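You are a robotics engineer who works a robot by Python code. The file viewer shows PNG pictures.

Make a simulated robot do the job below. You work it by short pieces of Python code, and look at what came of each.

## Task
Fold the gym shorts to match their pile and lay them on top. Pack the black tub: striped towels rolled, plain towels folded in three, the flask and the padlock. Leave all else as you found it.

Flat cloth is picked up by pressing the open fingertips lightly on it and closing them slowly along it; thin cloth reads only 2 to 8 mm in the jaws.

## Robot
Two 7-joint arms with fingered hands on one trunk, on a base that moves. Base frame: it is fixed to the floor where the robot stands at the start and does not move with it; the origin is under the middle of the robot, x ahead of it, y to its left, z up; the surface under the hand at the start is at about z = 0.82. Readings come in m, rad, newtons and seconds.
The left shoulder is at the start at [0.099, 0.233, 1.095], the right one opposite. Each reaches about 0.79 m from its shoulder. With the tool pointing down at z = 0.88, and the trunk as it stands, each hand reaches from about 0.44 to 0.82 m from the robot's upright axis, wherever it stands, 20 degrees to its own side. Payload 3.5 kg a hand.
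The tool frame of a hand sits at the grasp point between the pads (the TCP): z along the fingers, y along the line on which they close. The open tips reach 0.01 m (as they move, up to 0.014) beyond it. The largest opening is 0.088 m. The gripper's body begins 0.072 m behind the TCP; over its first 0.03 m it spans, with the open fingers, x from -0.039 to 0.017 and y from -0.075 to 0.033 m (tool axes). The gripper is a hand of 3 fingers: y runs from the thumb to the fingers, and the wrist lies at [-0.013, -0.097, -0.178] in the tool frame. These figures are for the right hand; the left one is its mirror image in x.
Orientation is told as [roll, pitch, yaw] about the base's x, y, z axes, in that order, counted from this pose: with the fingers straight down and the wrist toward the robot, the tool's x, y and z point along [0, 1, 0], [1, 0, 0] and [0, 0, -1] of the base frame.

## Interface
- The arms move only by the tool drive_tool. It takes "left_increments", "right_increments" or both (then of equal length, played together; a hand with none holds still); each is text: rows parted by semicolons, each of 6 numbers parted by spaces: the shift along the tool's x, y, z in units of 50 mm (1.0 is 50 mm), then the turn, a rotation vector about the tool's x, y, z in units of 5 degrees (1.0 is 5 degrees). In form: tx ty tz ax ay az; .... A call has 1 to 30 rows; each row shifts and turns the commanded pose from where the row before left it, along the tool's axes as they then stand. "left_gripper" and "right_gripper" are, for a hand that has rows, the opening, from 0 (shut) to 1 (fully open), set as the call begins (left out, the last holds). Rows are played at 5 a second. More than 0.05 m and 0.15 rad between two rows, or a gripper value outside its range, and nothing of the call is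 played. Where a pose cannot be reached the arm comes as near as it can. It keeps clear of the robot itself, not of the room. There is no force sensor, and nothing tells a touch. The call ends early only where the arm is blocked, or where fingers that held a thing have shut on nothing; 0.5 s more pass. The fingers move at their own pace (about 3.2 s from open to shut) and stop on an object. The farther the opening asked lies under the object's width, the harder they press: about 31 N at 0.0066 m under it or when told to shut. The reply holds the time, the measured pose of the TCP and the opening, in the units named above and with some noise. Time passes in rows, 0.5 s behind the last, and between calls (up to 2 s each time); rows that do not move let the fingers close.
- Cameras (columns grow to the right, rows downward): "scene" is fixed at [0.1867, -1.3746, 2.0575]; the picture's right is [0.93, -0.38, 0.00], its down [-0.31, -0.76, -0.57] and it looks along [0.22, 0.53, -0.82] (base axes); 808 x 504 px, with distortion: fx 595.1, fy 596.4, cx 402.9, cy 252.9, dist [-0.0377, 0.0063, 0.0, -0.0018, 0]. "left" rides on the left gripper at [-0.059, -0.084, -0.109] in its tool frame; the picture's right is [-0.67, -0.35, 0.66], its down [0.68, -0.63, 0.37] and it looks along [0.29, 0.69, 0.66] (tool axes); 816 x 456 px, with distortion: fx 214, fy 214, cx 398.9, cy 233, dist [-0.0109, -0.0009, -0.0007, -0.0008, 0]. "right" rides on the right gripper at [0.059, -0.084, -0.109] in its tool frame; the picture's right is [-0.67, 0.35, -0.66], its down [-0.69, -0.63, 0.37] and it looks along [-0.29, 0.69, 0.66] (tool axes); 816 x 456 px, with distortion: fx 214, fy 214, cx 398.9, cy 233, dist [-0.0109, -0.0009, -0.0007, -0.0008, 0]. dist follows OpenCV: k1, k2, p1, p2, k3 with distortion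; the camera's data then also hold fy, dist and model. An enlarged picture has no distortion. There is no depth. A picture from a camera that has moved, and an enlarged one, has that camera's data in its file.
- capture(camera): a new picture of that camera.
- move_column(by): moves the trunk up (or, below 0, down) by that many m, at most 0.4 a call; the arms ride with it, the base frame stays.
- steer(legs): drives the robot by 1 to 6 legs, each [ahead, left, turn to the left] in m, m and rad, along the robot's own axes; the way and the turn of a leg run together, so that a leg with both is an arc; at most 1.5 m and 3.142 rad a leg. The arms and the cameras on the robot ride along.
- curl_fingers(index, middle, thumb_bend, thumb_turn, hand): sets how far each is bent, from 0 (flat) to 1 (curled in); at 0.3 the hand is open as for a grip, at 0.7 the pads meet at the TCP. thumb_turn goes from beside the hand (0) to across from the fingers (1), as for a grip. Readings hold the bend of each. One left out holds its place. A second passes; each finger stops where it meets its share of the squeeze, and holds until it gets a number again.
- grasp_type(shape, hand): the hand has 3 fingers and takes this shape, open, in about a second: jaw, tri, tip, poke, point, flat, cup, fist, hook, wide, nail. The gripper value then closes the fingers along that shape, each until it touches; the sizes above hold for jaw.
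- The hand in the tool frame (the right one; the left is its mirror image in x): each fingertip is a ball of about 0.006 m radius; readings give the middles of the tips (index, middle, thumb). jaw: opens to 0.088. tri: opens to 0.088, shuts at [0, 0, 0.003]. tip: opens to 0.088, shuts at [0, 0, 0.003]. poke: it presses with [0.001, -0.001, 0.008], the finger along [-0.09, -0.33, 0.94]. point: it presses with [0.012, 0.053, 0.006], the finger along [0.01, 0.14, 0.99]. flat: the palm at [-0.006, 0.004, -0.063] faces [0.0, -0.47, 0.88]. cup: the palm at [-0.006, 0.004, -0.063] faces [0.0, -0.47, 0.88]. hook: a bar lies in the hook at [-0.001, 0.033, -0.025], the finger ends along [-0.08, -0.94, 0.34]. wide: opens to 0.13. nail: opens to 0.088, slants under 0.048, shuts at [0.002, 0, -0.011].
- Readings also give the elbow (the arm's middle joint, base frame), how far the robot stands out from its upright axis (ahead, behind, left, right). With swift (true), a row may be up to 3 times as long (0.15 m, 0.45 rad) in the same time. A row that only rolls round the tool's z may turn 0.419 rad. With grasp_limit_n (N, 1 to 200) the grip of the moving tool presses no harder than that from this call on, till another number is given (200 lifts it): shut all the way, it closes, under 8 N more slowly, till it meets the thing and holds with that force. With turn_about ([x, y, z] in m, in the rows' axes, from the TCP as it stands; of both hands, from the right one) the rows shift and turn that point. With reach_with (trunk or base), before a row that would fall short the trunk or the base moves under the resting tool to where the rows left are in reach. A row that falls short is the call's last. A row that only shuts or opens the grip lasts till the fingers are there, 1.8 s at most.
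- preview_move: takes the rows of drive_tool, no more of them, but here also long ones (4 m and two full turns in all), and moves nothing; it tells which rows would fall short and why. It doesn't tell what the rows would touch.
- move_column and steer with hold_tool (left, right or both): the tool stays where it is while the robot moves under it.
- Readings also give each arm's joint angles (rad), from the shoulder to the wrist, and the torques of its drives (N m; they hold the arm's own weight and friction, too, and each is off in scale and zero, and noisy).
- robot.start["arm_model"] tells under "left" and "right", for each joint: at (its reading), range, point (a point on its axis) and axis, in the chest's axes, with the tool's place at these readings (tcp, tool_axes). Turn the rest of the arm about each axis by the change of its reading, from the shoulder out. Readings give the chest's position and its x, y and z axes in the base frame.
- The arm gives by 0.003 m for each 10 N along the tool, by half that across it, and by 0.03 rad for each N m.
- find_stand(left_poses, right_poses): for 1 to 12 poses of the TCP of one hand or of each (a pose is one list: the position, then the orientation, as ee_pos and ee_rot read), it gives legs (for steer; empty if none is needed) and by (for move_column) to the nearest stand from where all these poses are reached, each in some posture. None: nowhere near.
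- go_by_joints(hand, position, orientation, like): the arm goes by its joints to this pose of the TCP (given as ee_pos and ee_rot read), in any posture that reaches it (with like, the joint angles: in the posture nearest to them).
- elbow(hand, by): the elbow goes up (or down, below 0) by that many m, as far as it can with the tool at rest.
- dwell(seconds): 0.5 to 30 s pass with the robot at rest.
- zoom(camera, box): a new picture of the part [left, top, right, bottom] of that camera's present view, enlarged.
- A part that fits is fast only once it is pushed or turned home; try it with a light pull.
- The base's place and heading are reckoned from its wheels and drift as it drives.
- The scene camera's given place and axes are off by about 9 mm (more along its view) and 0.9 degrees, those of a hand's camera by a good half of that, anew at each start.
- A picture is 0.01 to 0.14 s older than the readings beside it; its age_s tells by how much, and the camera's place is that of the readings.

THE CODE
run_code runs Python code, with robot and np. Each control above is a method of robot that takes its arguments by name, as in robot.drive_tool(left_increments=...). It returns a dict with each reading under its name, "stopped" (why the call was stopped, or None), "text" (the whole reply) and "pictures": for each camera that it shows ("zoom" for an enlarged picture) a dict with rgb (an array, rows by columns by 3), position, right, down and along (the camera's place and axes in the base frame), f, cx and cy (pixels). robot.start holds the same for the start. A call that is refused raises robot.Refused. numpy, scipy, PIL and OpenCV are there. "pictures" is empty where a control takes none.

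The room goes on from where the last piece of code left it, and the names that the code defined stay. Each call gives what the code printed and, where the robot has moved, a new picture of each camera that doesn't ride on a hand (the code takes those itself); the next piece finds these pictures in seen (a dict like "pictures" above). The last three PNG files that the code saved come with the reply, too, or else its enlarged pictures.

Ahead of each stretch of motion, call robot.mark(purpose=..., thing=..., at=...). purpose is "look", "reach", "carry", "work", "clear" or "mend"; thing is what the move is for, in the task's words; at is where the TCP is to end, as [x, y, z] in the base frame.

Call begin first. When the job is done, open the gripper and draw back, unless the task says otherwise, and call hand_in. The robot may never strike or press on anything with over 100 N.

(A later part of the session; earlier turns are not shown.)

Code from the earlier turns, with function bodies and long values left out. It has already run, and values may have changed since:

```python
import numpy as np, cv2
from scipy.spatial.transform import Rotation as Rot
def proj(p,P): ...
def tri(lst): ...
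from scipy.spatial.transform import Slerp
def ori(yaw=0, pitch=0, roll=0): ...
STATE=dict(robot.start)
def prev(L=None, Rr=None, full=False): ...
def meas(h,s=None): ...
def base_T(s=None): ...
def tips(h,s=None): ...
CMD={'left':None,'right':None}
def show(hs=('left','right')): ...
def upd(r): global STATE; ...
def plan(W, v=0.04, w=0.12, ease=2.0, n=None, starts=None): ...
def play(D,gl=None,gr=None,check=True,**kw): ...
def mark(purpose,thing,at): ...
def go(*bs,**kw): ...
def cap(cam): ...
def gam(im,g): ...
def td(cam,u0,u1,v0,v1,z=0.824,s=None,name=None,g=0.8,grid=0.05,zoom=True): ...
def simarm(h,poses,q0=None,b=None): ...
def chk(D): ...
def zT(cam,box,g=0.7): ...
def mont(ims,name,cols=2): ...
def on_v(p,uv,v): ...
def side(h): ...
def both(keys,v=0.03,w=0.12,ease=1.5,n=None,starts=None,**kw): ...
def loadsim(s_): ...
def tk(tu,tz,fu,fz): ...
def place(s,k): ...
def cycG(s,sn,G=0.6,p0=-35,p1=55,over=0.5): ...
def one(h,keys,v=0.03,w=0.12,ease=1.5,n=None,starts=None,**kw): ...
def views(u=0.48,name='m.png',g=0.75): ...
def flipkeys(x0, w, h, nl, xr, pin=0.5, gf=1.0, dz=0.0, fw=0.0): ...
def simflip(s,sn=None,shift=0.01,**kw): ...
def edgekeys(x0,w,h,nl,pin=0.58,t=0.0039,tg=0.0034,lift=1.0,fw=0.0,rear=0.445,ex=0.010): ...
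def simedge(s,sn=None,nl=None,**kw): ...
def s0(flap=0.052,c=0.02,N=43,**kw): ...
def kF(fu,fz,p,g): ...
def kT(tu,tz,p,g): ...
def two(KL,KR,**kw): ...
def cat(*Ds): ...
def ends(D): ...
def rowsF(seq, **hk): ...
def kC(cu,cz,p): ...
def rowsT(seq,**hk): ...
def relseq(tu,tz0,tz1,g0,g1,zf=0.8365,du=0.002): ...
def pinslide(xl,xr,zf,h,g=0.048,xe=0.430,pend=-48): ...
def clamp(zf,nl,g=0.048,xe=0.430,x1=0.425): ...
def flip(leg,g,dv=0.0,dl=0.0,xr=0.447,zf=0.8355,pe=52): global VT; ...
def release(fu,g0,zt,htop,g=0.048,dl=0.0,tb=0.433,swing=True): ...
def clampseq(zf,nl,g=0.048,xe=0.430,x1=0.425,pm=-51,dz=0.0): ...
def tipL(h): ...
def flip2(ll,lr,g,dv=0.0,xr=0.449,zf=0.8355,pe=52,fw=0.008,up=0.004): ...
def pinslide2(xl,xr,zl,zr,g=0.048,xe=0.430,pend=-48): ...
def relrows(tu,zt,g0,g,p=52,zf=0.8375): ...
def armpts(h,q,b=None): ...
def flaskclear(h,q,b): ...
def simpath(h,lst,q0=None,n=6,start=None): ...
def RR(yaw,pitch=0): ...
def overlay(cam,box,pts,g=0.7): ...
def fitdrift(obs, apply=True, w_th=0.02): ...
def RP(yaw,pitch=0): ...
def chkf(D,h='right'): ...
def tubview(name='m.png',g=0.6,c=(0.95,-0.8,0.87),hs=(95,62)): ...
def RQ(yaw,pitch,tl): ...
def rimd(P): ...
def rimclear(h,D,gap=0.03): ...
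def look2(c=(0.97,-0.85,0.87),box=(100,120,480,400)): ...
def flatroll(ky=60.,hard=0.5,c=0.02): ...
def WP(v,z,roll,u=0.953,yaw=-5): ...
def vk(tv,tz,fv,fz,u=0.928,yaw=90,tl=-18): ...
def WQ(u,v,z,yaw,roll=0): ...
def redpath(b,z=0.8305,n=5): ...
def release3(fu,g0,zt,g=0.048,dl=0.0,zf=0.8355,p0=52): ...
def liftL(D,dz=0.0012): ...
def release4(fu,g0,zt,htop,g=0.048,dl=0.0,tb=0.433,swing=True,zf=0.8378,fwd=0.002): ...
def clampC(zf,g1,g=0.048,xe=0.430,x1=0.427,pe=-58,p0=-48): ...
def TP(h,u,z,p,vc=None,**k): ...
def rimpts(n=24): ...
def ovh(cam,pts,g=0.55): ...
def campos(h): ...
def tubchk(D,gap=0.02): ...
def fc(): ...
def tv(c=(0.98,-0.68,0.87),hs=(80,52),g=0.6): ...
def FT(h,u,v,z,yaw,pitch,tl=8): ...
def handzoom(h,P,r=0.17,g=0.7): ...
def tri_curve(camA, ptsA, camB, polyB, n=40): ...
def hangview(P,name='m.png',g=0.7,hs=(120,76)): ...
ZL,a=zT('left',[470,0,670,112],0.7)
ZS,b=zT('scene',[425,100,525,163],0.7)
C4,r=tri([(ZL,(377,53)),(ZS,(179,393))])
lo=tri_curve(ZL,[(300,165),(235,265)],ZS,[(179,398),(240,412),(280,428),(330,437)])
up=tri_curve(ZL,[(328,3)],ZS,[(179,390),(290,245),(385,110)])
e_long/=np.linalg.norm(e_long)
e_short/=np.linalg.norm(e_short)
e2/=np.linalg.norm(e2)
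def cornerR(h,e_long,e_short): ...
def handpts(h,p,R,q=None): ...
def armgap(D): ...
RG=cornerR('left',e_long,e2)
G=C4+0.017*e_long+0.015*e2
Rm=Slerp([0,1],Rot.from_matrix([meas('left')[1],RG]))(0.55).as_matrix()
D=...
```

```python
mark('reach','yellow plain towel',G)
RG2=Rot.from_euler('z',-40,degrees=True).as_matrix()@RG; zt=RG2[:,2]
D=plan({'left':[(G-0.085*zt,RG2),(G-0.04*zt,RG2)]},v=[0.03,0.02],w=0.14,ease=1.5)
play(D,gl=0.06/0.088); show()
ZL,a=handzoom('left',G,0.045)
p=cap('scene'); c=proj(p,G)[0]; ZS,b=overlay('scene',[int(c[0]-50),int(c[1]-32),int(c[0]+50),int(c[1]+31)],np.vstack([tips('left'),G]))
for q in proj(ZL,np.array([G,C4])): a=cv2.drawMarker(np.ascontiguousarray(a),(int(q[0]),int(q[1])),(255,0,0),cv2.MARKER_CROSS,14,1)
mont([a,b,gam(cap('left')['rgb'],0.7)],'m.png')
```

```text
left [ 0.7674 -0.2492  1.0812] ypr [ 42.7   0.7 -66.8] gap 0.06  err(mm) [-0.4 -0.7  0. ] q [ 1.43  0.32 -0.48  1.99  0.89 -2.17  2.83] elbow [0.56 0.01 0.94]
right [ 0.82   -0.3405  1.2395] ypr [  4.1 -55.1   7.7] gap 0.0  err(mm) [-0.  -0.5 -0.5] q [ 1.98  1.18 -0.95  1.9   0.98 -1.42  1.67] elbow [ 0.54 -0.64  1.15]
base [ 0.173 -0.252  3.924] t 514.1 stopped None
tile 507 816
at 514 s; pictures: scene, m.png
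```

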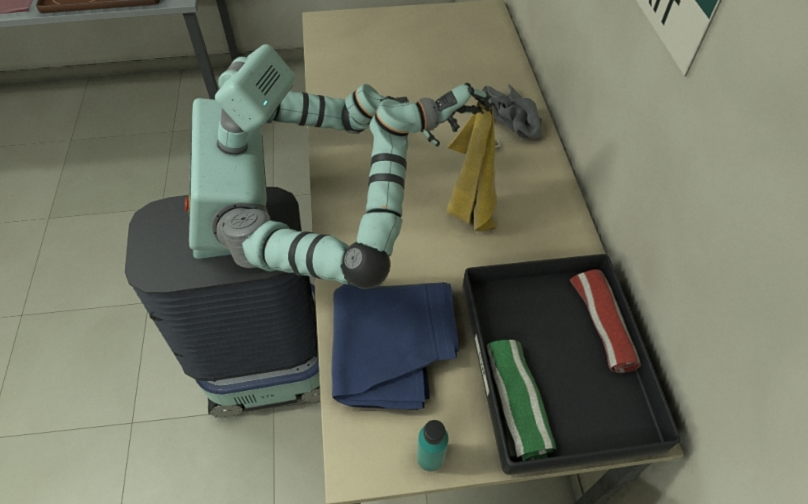

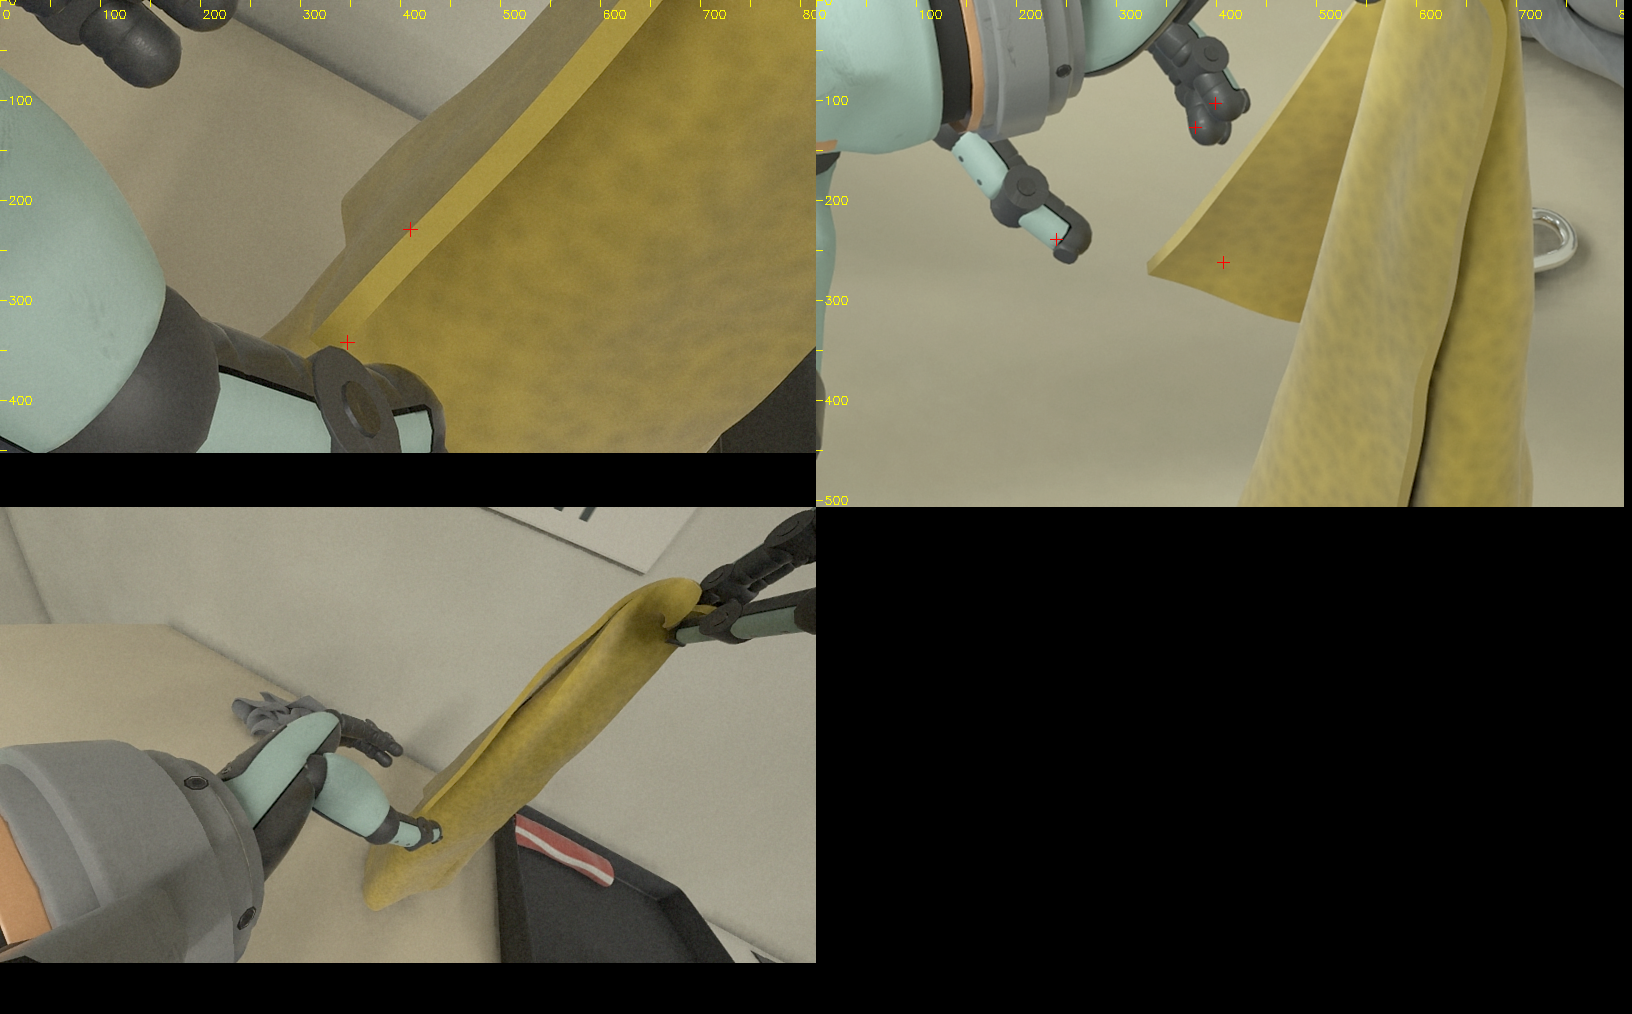

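```python
G2=G+[-0.003,0.002,0.001]
D=plan({'left':[(G2-0.002*zt,RG2)]},v=0.014,w=0.1,ease=1.0)
play(D,gl=0.045/0.088)
play({'left':[D['left'][-1]]*2},gl=0,grasp_limit_n=10)
print(tipL('left'),tipL('right'))
ZL,a=handzoom('left',G,0.045)
p=cap('scene'); c=proj(p,G)[0]; ZS,b=zT('scene',[int(c[0]-50),int(c[1]-32),int(c[0]+50),int(c[1]+31)])
mont([a,b],'m.png')
```

```text
0.010657978232291513 0.013819822719557702
tile 507 816
at 518 s; pictures: scene, m.png
```

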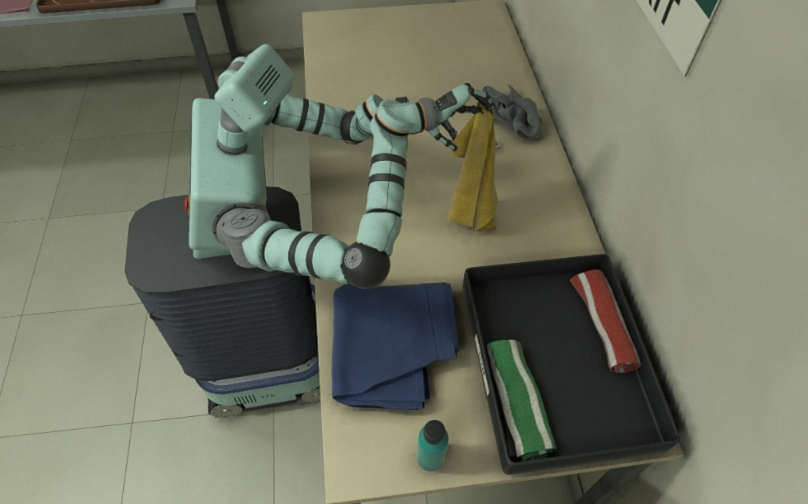

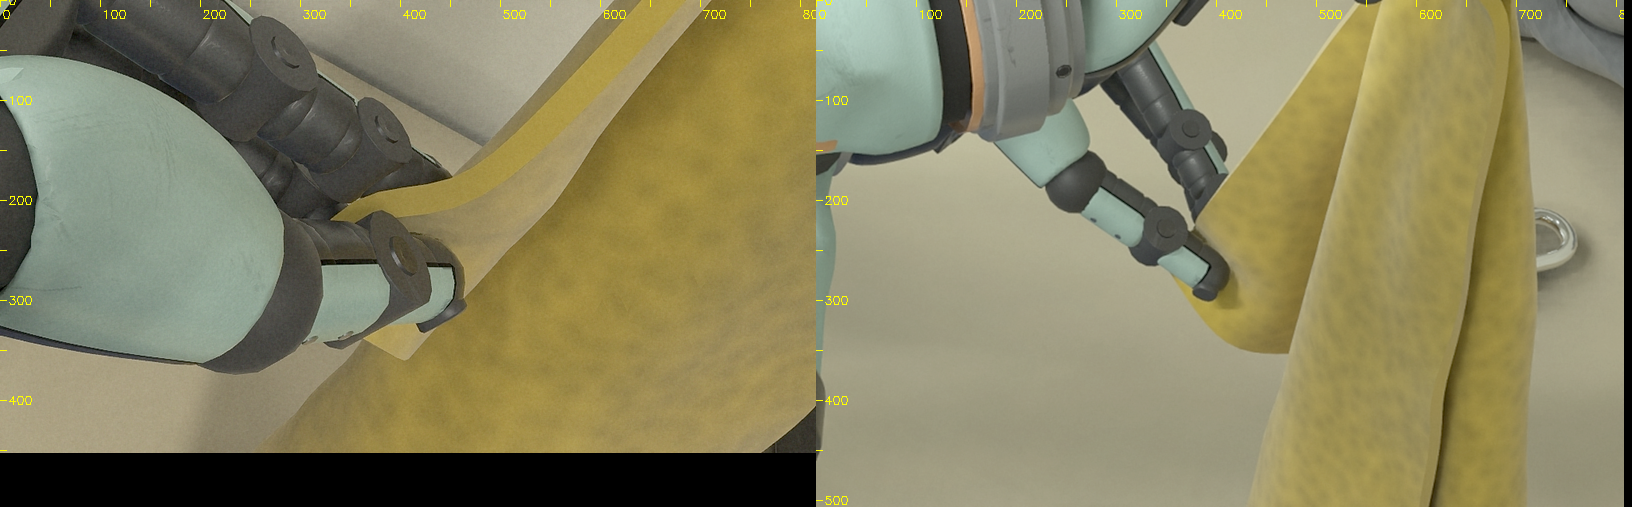

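```python
mark('work','yellow plain towel',(0.80,-0.24,1.29))
Rf=ori(4,-45,-6); Rm=Slerp([0,1],Rot.from_matrix([RG2,Rf]))(0.5).as_matrix()
D=plan({'left':[(np.array([0.795,-0.185,1.145]),Rm),(np.array([0.793,-0.14,1.29]),Rf)],
        'right':[(np.array([0.815,-0.342,1.26]),ori(4,-50,7)),(np.array([0.807,-0.345,1.29]),ori(4,-45,6))]},v=0.03,w=0.12,ease=2.0)
chk(D); armgap(D); print([round(float(np.linalg.norm(a[0]-b[0])),3) for a,b in zip(D['left'],D['right'])])
play(D); print(tipL('left'),tipL('right')); show()
ZS,PL,PR=hangview((0.80,-0.24,1.08),hs=(150,94))
```

```text
left n 13 ikerr 0.000 low elbow [ 0.55 -0.02  0.92] low wrist [ 0.6  -0.21  1.13] low cam [ 0.68 -0.27  1.17] end q [ 1.97  0.68 -0.47  1.59  1.12 -1.98  1.45] end elbow [0.56 0.06 1.13]
right n 13 ikerr 0.000 low elbow [ 0.54 -0.64  1.15] low wrist [ 0.62 -0.39  1.26] low cam [ 0.67 -0.31  1.24] end q [ 2.17  1.13 -0.95  1.67  1.34 -1.56  1.51] end elbow [ 0.54 -0.62  1.19]
every row is in reach
gap between arms [0.031 0.034 0.038 0.041 0.044 0.047 0.049 0.05  0.052 0.054 0.057 0.06  0.061]
[0.189, 0.19, 0.192, 0.193, 0.194, 0.195, 0.196, 0.196, 0.197, 0.199, 0.201, 0.204, 0.205]
0.010251951033827762 0.013724977231310937
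left [ 0.7928 -0.1403  1.2905] ypr [  3.8 -44.9  -5.9] gap 0.0  err(mm) [-0.2 -0.3  0.5] q [ 1.97  0.67 -0.46  1.6   1.13 -1.99  1.45] elbow [0.56 0.06 1.13]
right [ 0.8069 -0.3441  1.2903] ypr [  3.8 -45.1   5.9] gap 0.0  err(mm) [-0.1  0.9  0.3] q [ 2.17  1.12 -0.94  1.68  1.34 -1.59  1.52] elbow [ 0.54 -0.62  1.19]
base [ 0.173 -0.252  3.924] t 522.0 stopped None
tile 507 816
at 522 s; pictures: scene, m.png
```

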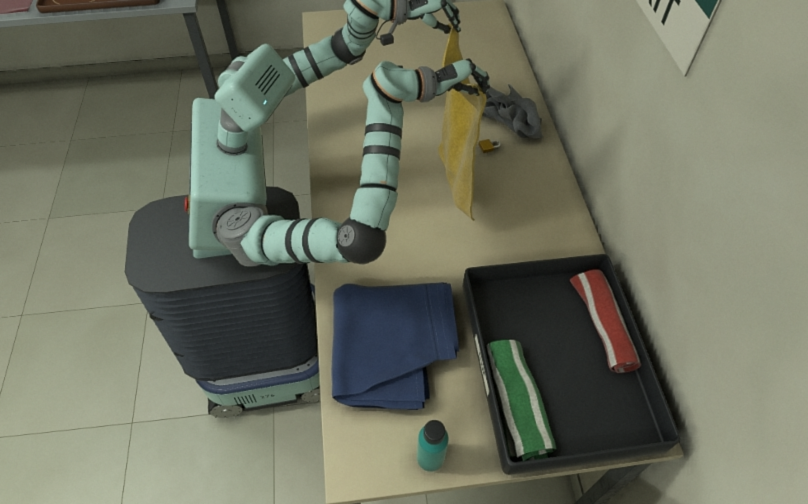

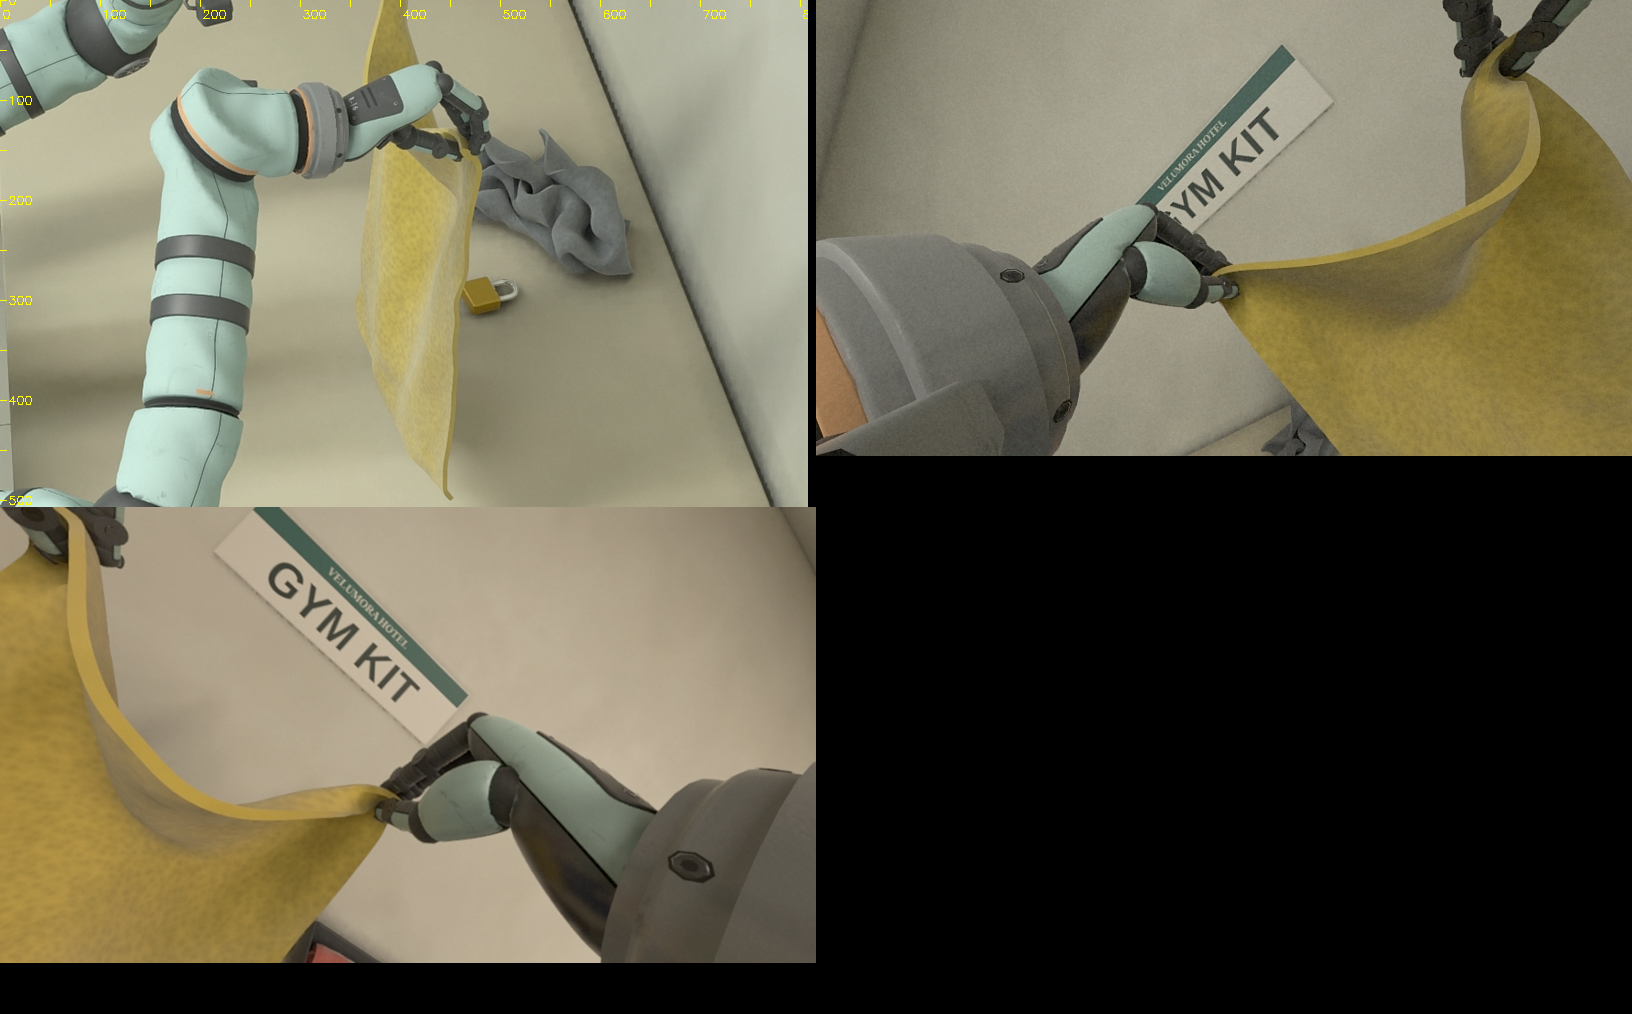

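```python
polyR=[(75,5),(75,60),(78,130),(95,180),(130,235),(170,280),(215,303),(260,307),(310,302),(350,294),(385,288)]
E=tri_curve(PL,[(412,270),(450,267),(500,261),(550,252),(600,238),(650,213),(690,188),(714,160),(720,125),(712,88)],PR,polyR)
PP=np.vstack([meas('left')[0],E,meas('right')[0]]); print('len',np.linalg.norm(np.diff(PP,axis=0),axis=1).sum())
p=cap('scene'); ZS,a=zT('scene',[410,150,520,230],0.7); ZS2,b=zT('scene',[400,10,560,110],0.7)
mont([a,b],'m.png')
```

```text
(412, 270) [ 0.782 -0.152  1.295] [75. 28.] miss 0.0002
(450, 267) [ 0.44  -0.244  1.379] [379. 289.] miss 0.0001
(500, 261) [ 0.763 -0.199  1.273] [ 78. 123.] miss 0.0002
(550, 252) [ 0.757 -0.219  1.265] [ 93. 174.] miss 0.0001
(600, 238) [ 0.894 -0.285  1.18 ] [270. 306.] miss 0.0001
(650, 213) [ 0.751 -0.255  1.259] [151. 258.] miss 0.0000
(690, 188) [ 0.744 -0.266  1.262] [166. 275.] miss 0.0001
(714, 160) [ 0.733 -0.267  1.272] [156. 264.] miss 0.0000
(720, 125) [ 0.72  -0.262  1.286] [115. 211.] miss 0.0001
(712, 88) [ 0.711 -0.258  1.298] [ 82. 142.] miss 0.0000
len 1.2770793839754326
tile 507 816
at 524 s; pictures: m.png
```

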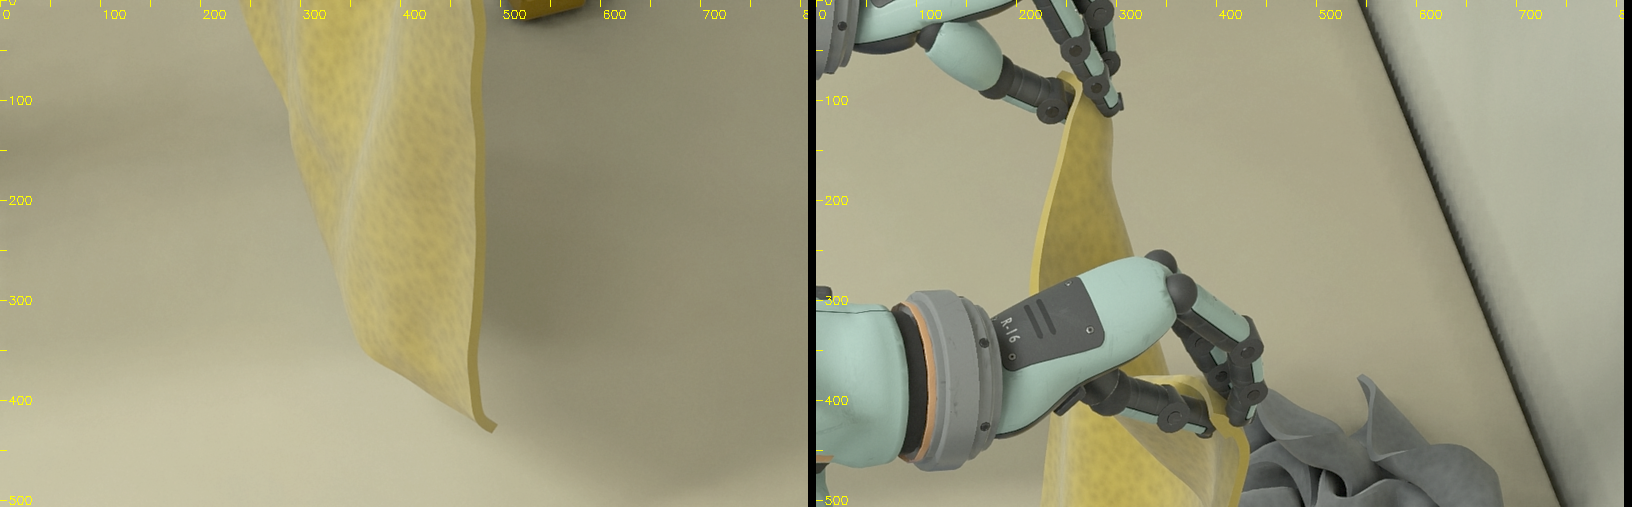

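```python
mark('work','yellow plain towel',(0.77,-0.15,1.27))
upd(robot.move_column(by=0.04)); CMD['left']=CMD['right']=None
B=(-0.025,-0.15,0); go(B); show()
VT=float(base_T()[1]); HC=dict(half=0.113,tilt=6)
for u in (0.79,0.78,0.77,0.76):
    D=both([(u,1.27,-32)],v=0.035,w=0.1,ease=2.0,**HC); t=prev(D['left'],D['right']); print(u,t[:100])
    if 'short' not in t: break
play(D); show(); print(tipL('left'),tipL('right'))
ZS,PL,PR=hangview((0.77,-0.15,1.05),hs=(150,94))
```

```text
left [ 0.6007 -0.0797  1.3319] ypr [  0.2 -45.1  -6.1] gap 0.0  q [ 1.82  0.44 -0.21  1.55  0.89 -2.01  1.24] elbow [0.37 0.09 1.14]
right [ 0.6014 -0.2839  1.3316] ypr [  0.2 -45.2   6. ] gap 0.0  q [ 1.92  0.95 -0.64  1.63  1.23 -1.71  1.42] elbow [ 0.33 -0.52  1.19]
base [-0.023 -0.154  0.273] t 527.7 stopped None
0.79 left hand would fall short: row 7, 8 (row 7: the arm is stretched; short by 0.016 m and 0.017 rad; n
0.78 left hand would fall short: row 7, 8 (row 7: the arm is stretched; short by 0.005 m and 0.0 rad; no 
0.77 every row is in reach
left [ 0.7722 -0.0413  1.2702] ypr [ -0.1 -32.2  -6. ] gap 0.0  err(mm) [ 2.2 -0.4  0.2] q [ 2.18  0.38 -0.32  0.24  0.78 -1.1   0.56] elbow [0.34 0.04 1.24]
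right [ 0.7737 -0.2677  1.2688] ypr [ -0.2 -31.9   6.1] gap 0.0  err(mm) [ 3.7 -0.9 -1.2] q [ 2.25  0.39 -0.72  0.1   1.16 -1.02  0.52] elbow [ 0.33 -0.33  1.25]
base [-0.023 -0.154  0.268] t 530.9 stopped None
0.01173925040196356 0.014432428763032124
tile 507 816
at 531 s; pictures: scene, m.png
```

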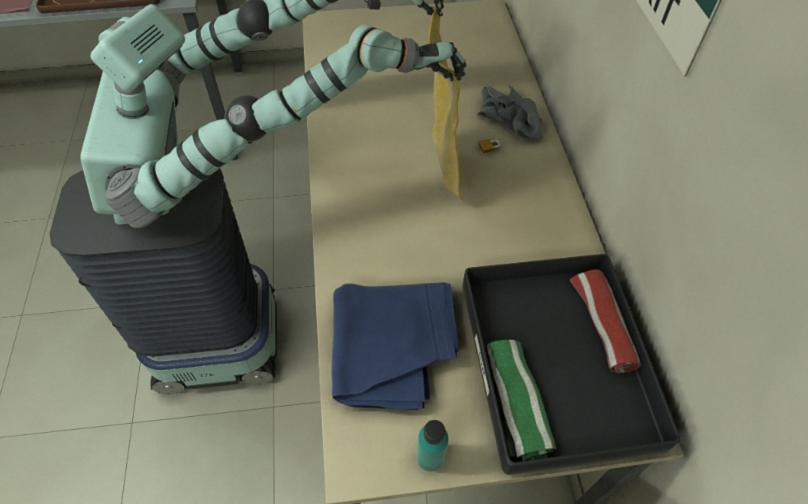

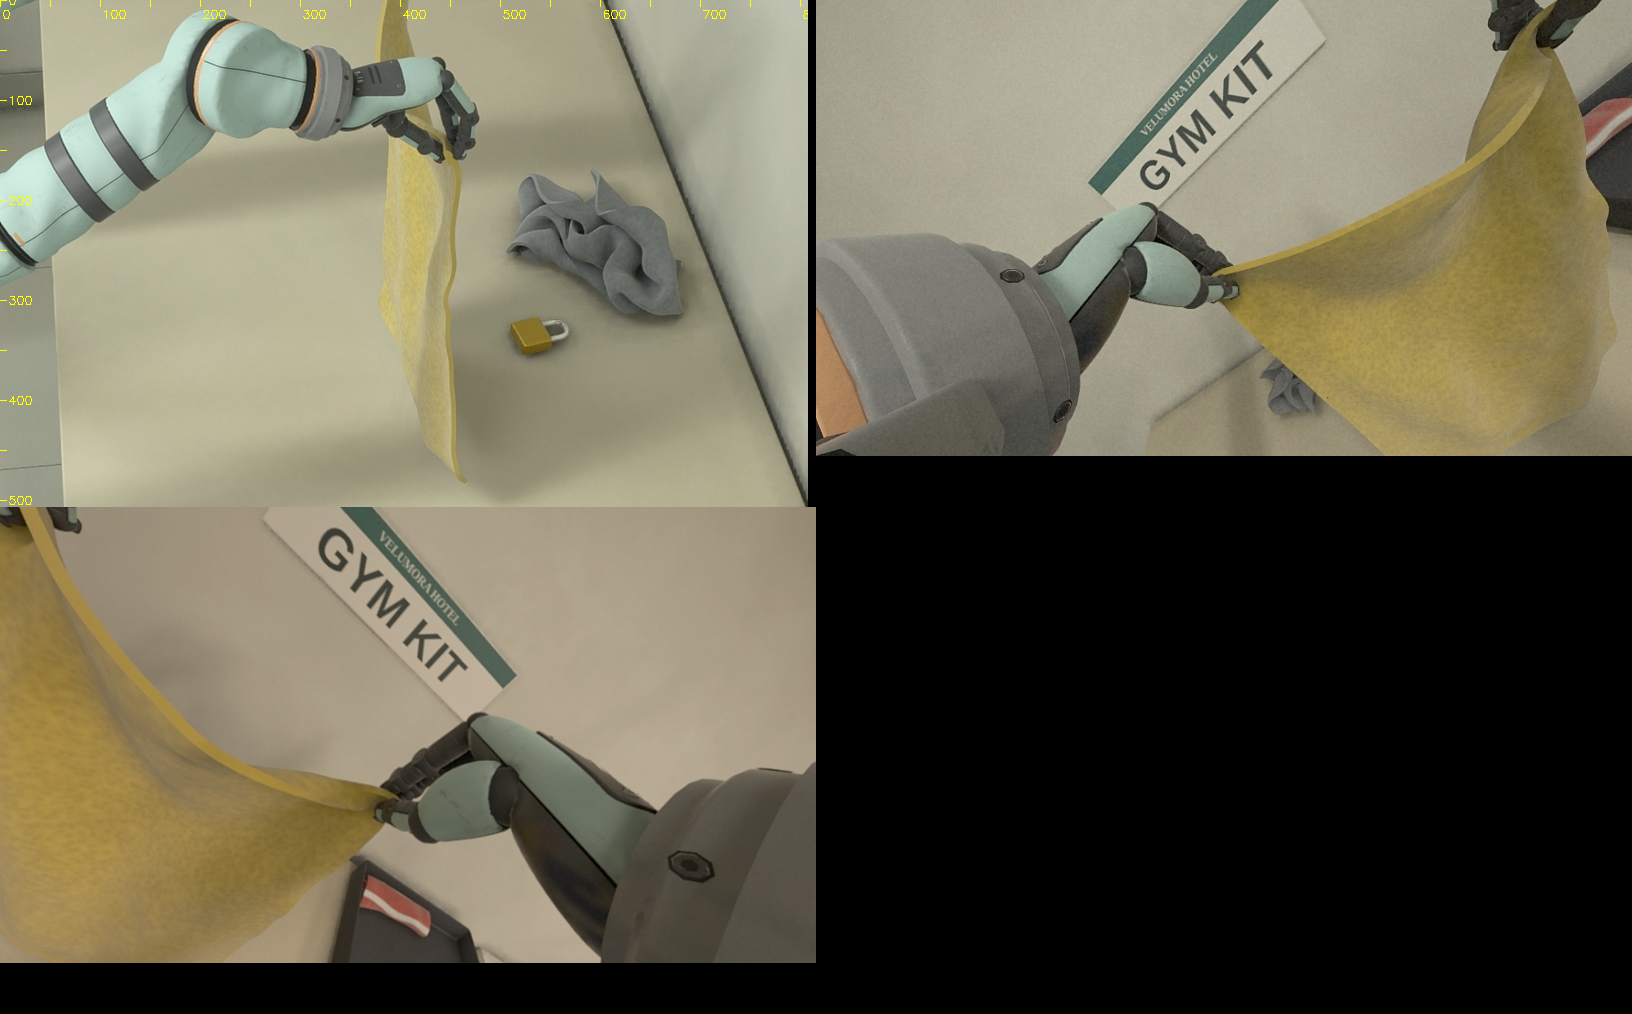

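```python
print(tri([(ZS,(466,482)),(PL,(774,408))])); 
print(on_v(ZS,(466,482),VT-0.13), on_v(ZS,(379,302),VT+0.13))
ZL,a=zT('left',[616,330,816,442],0.7); p=cap('scene'); ZS2,b=zT('scene',[400,120,530,201],0.7); mont([a,b],'m.png')
```

```text
(array([ 0.8204, -0.2386,  0.8141]), [0.0158, 0.0158])
[[ 0.8218 -0.2838  0.8745]] [[ 0.775  -0.0238  0.8748]]
tile 507 816
at 533 s; pictures: m.png
```

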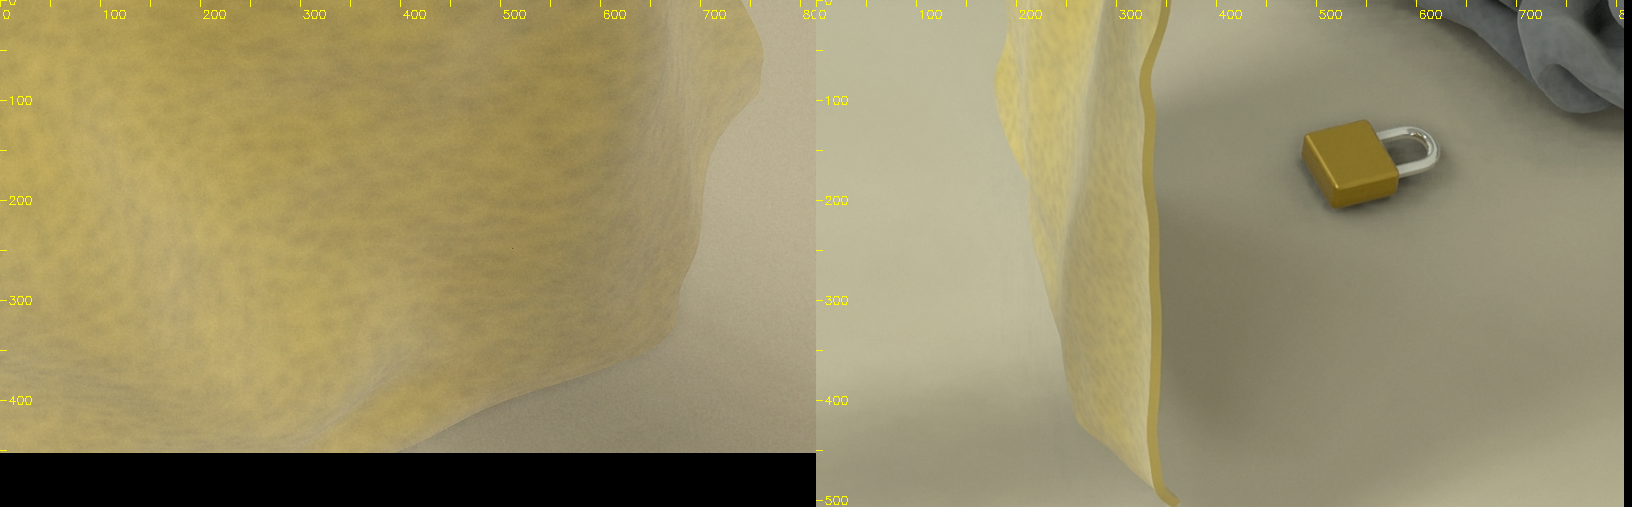

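```python
mark('work','yellow plain towel',(0.555,VT,0.84))
HC=dict(half=0.1165,tilt=6)
D=both([(0.768,1.232,-32),(0.715,1.21,-31),(0.65,1.172,-29),(0.55,1.06,-24)],v=0.025,w=0.1,ease=1.5,**HC)
play(D); show(); print(tipL('left'),tipL('right'))
def foldview(name='m.png',c=(0.62,None,0.88),hs=(105,66),g=0.75):
    p=cap('scene'); cc=proj(p,[c[0],VT if c[1] is None else c[1],c[2]])[0]
    Z,a=zT('scene',[int(cc[0]-hs[0]),int(cc[1]-hs[1]),int(cc[0]+hs[0]),int(cc[1]+hs[1])],g)
    td('scene',0.39,0.85,VT-0.18,VT+0.2,z=0.826,s=1500,g=0.8,name='t0.png')
    mont([a,gam(cap('left')['rgb'],g),gam(cap('right')['rgb'],g)],name); return Z
Z=foldview()
```

```text
left [ 0.5503 -0.0383  1.0581] ypr [  0.2 -24.3  -6.2] gap 0.0  err(mm) [ 0.3 -1.  -1.9] q [ 1.16  0.45 -0.23  2.1   1.15 -2.34  1.57] elbow [0.33 0.15 0.95]
right [ 0.5523 -0.271   1.0593] ypr [ -0.2 -23.9   6. ] gap 0.0  err(mm) [ 2.3 -0.7 -0.7] q [ 1.41  0.96 -0.68  2.12  1.29 -1.94  1.85] elbow [ 0.33 -0.56  1.07]
base [-0.023 -0.154  0.268] t 537.4 stopped None
0.011739250401963419 0.014432428763032157
tile 507 816
at 538 s; pictures: scene, t0.png, m.png
```

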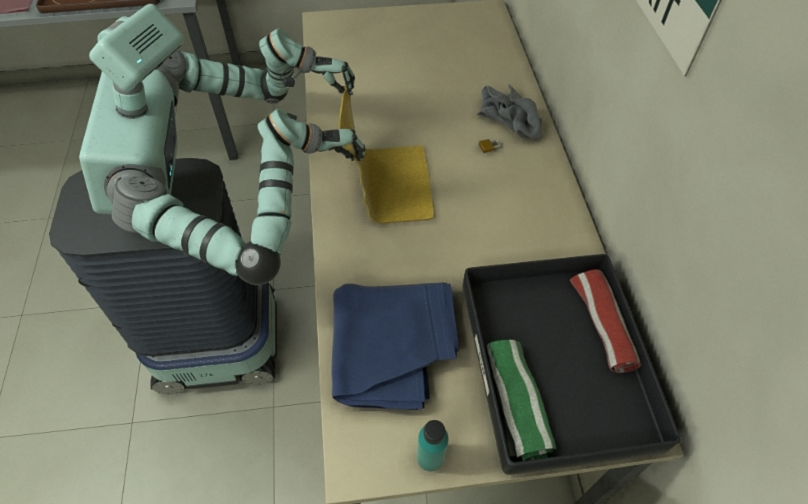

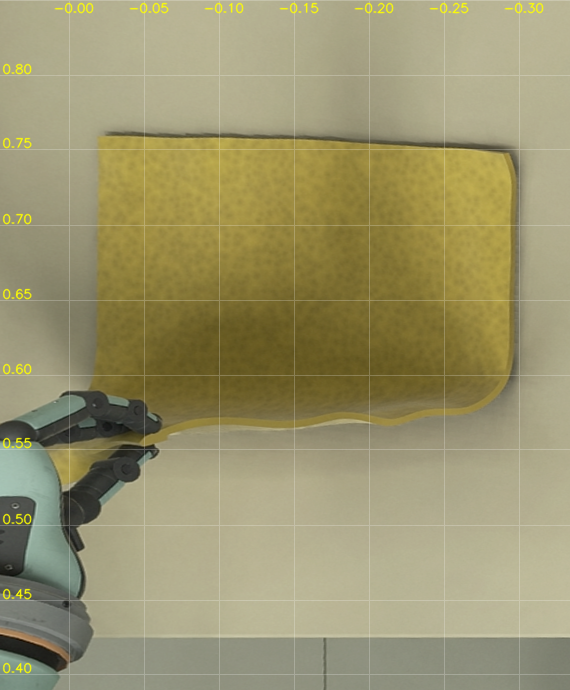

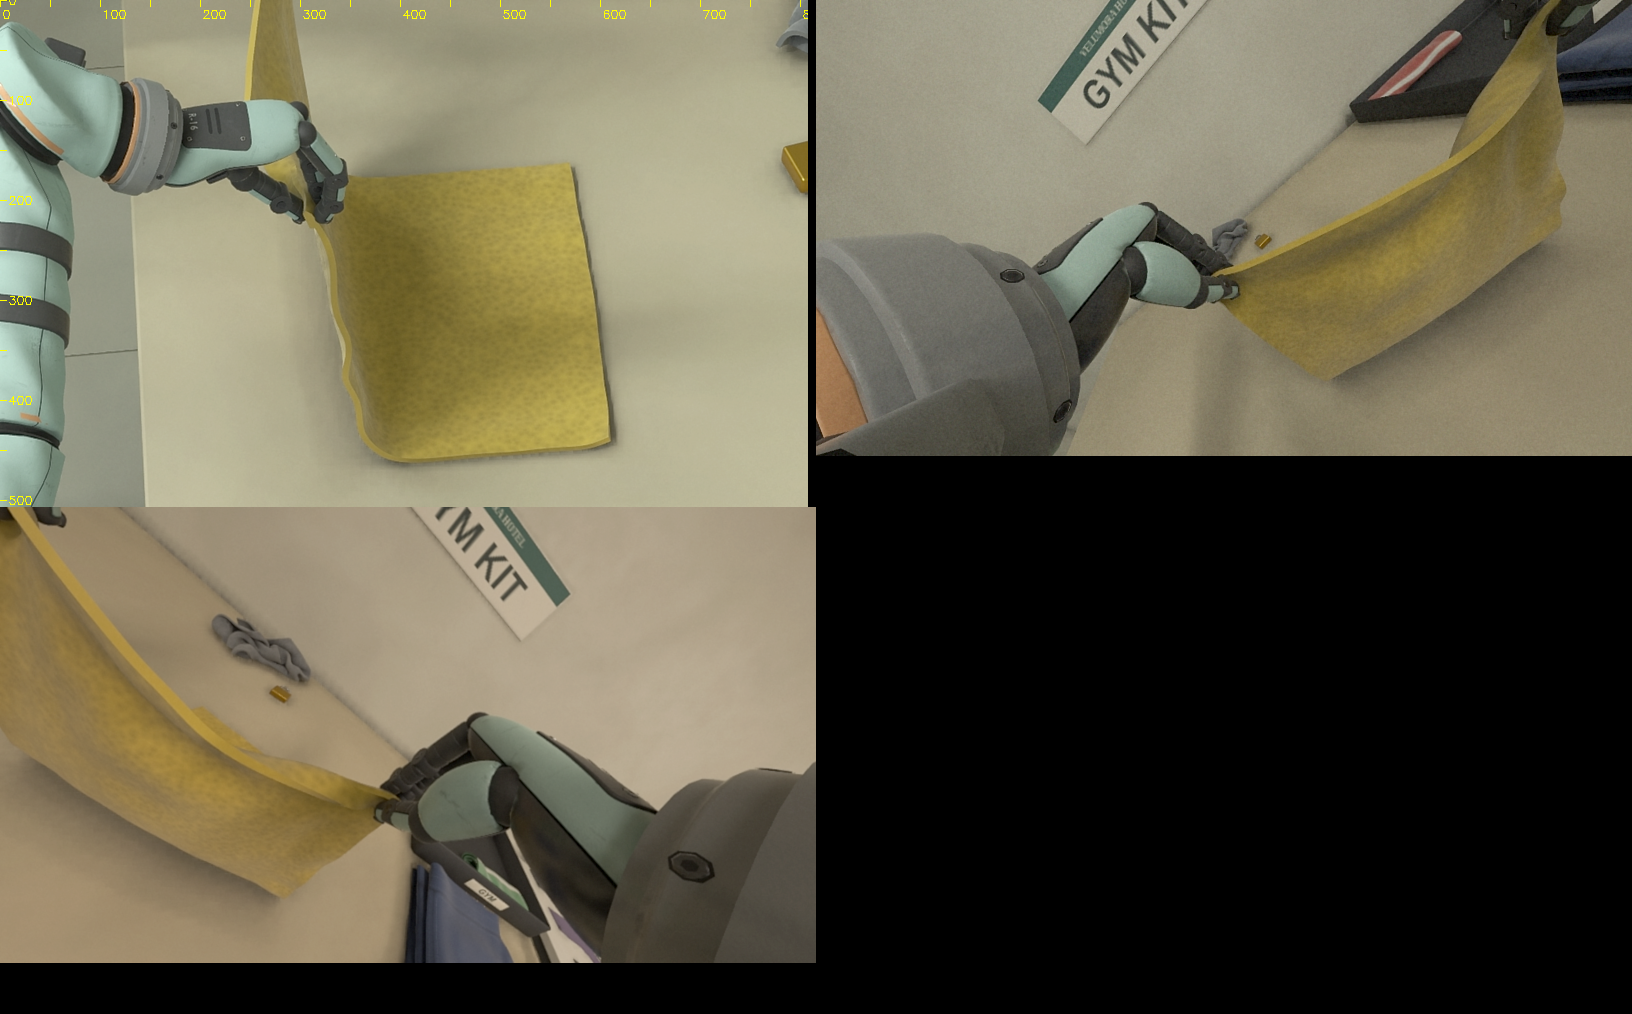

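```python
poly=[(312,218),(326,240),(333,270),(333,305),(341,330),(349,352),(346,378),(355,398),(360,425),(372,447),(392,459),(410,460),(500,454),(580,448),(608,440)]
vv=np.interp(np.arange(len(poly)),[0,5,10,14],[-0.284,-0.289,-0.294,-0.294])
PP=np.array([on_v(Z,q,v)[0] for q,v in zip(poly,vv)]); print(PP.round(3)); print('edge length',np.linalg.norm(np.diff(PP,axis=0),axis=1).sum())
HC=dict(half=0.120,tilt=6)
D=both([(0.462,1.035,-24),(0.448,0.97,-15)],v=0.022,w=0.1,ease=1.3,**HC)
print(prev(D['left'],D['right'])); play(D); show(); Z=foldview(c=(0.56,None,0.88))
```

```text
[[ 0.554 -0.284  1.059]
 [ 0.561 -0.285  1.04 ]
 [ 0.564 -0.286  1.014]
 [ 0.563 -0.287  0.983]
 [ 0.567 -0.288  0.96 ]
 [ 0.571 -0.289  0.939]
 [ 0.568 -0.29   0.914]
 [ 0.573 -0.291  0.894]
 [ 0.575 -0.292  0.867]
 [ 0.582 -0.293  0.843]
 [ 0.596 -0.294  0.829]
 [ 0.608 -0.294  0.826]
 [ 0.671 -0.294  0.824]
 [ 0.727 -0.294  0.822]
 [ 0.746 -0.294  0.828]]
edge length 0.3911657525494498
every row is in reach
left [ 0.4485 -0.0354  0.9674] ypr [ -0.1 -15.4  -6. ] gap 0.0  err(mm) [ 0.5 -1.6 -2.6] q [ 1.05  0.76 -0.52  2.45  1.47 -2.46  2.15] elbow [0.3  0.23 0.95]
right [ 0.4496 -0.2742  0.9694] ypr [  0.  -14.7   6. ] gap 0.0  err(mm) [ 1.6 -0.4 -0.6] q [ 1.28  1.04 -0.79  2.46  1.44 -2.12  2.22] elbow [ 0.3  -0.58  1.04]
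base [-0.023 -0.154  0.268] t 540.8 stopped None
tile 507 816
at 541 s; pictures: scene, t0.png, m.png
```

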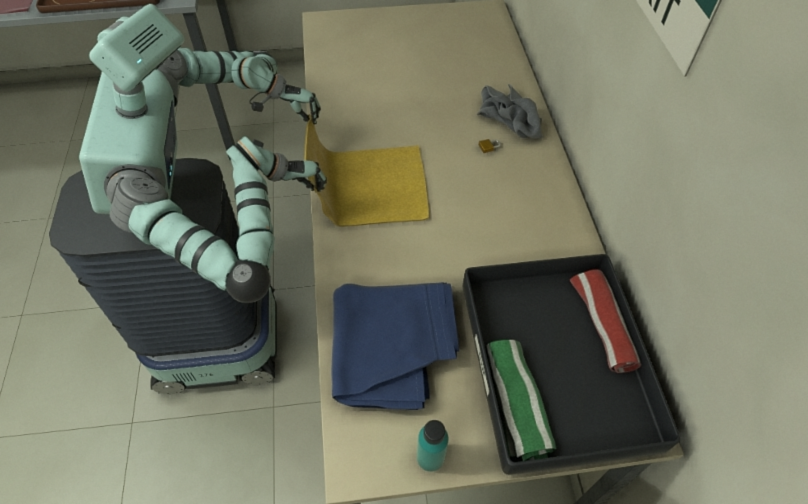

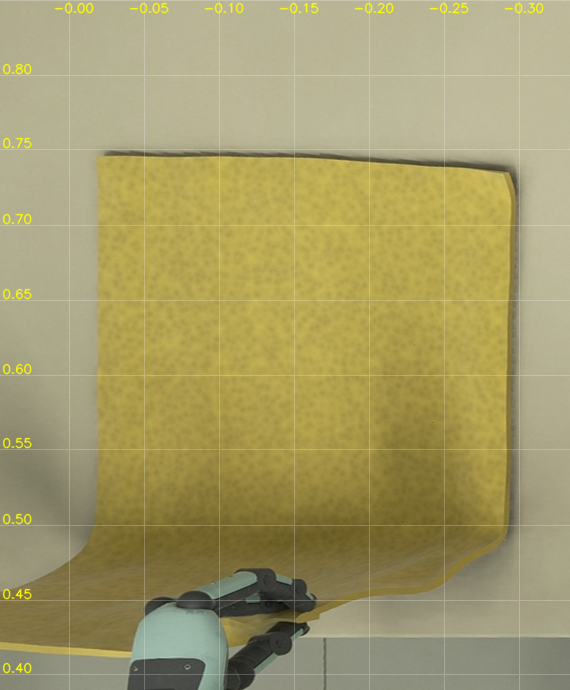

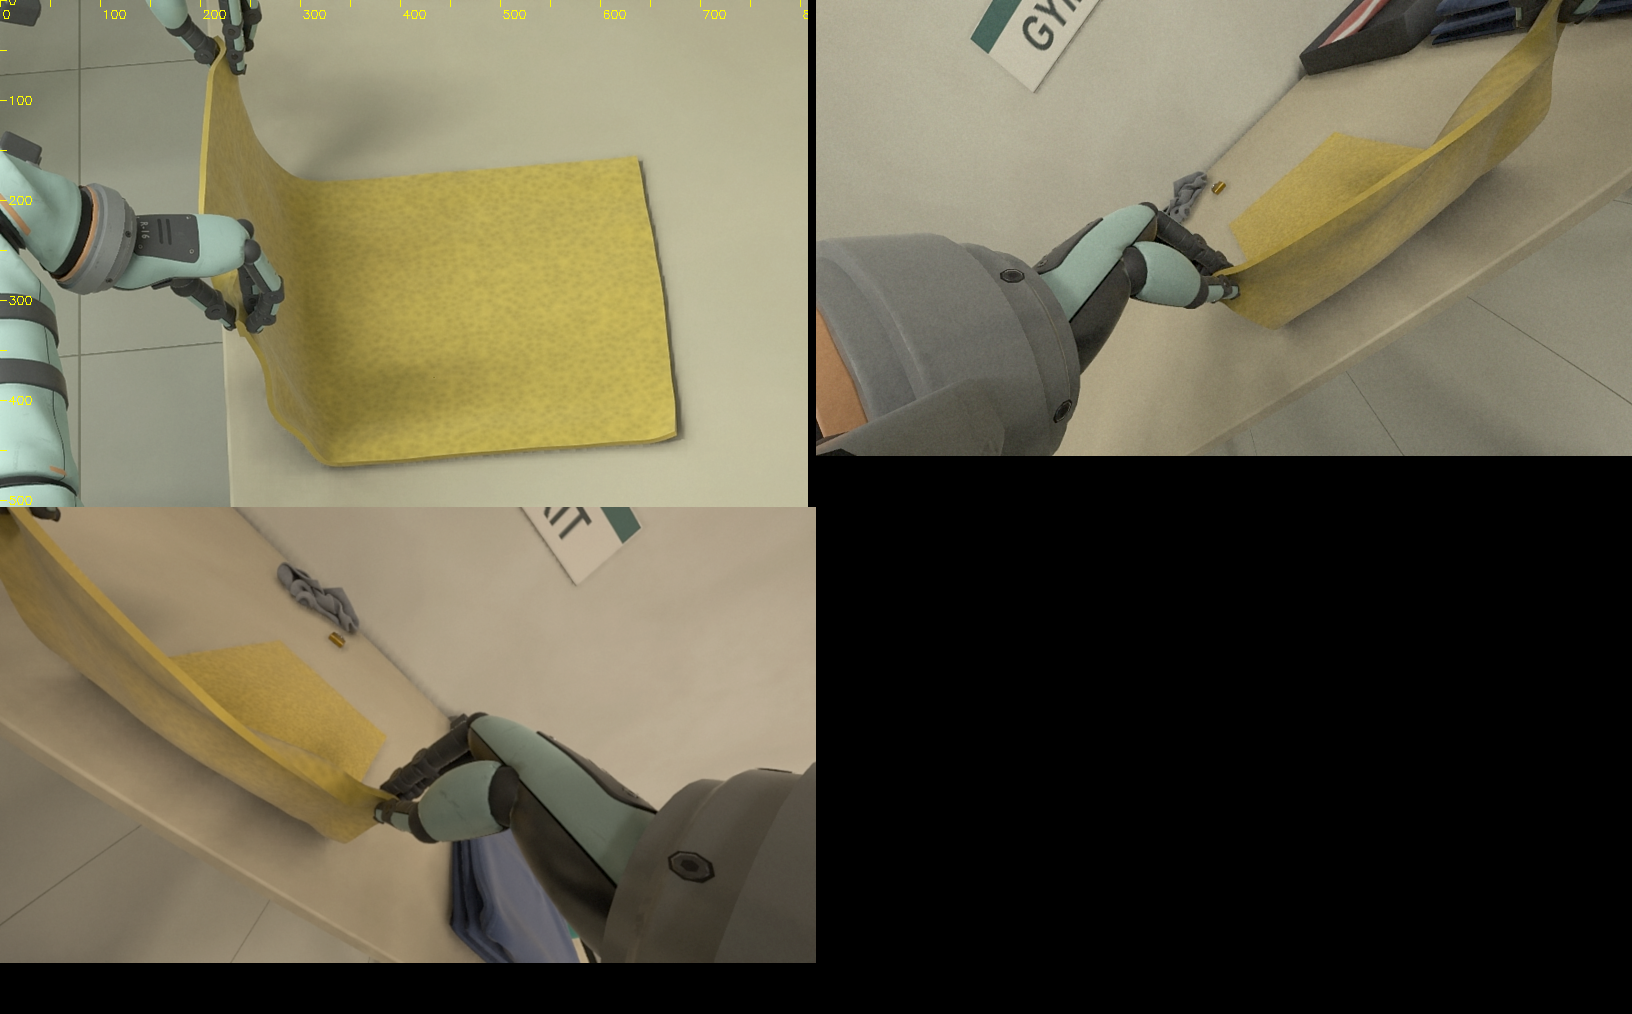

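```python
D=both([(0.463,0.94,2),(0.52,0.906,22),(0.557,0.868,34),(0.572,0.843,40)],v=0.018,w=0.12,ease=1.3,**HC)
print(prev(D['left'],D['right'])); play(D); show(); print(tips('left').round(3),tips('right').round(3)); Z=foldview(c=(0.58,None,0.86))
```

```text
every row is in reach
left [ 0.5729 -0.0359  0.8411] ypr [-0.2 39.7 -6. ] gap 0.0  err(mm) [ 0.9 -2.1 -1.9] q [ 1.32  0.42 -0.49  1.01  1.78 -2.34  1.49] elbow [0.35 0.12 0.98]
right [ 0.5738 -0.274   0.8421] ypr [-0.2 40.4  5.8] gap 0.0  err(mm) [ 1.8 -0.2 -0.9] q [ 1.44  0.58 -0.87  1.01  1.99 -2.06  1.41] elbow [ 0.36 -0.45  1.02]
base [-0.023 -0.154  0.268] t 543.7 stopped None
[[ 0.573 -0.043  0.837]
 [ 0.571 -0.027  0.838]
 [ 0.564 -0.037  0.844]] [[ 0.573 -0.27   0.837]
 [ 0.572 -0.283  0.837]
 [ 0.563 -0.274  0.847]]
tile 507 816
at 544 s; pictures: scene, t0.png, m.png
```

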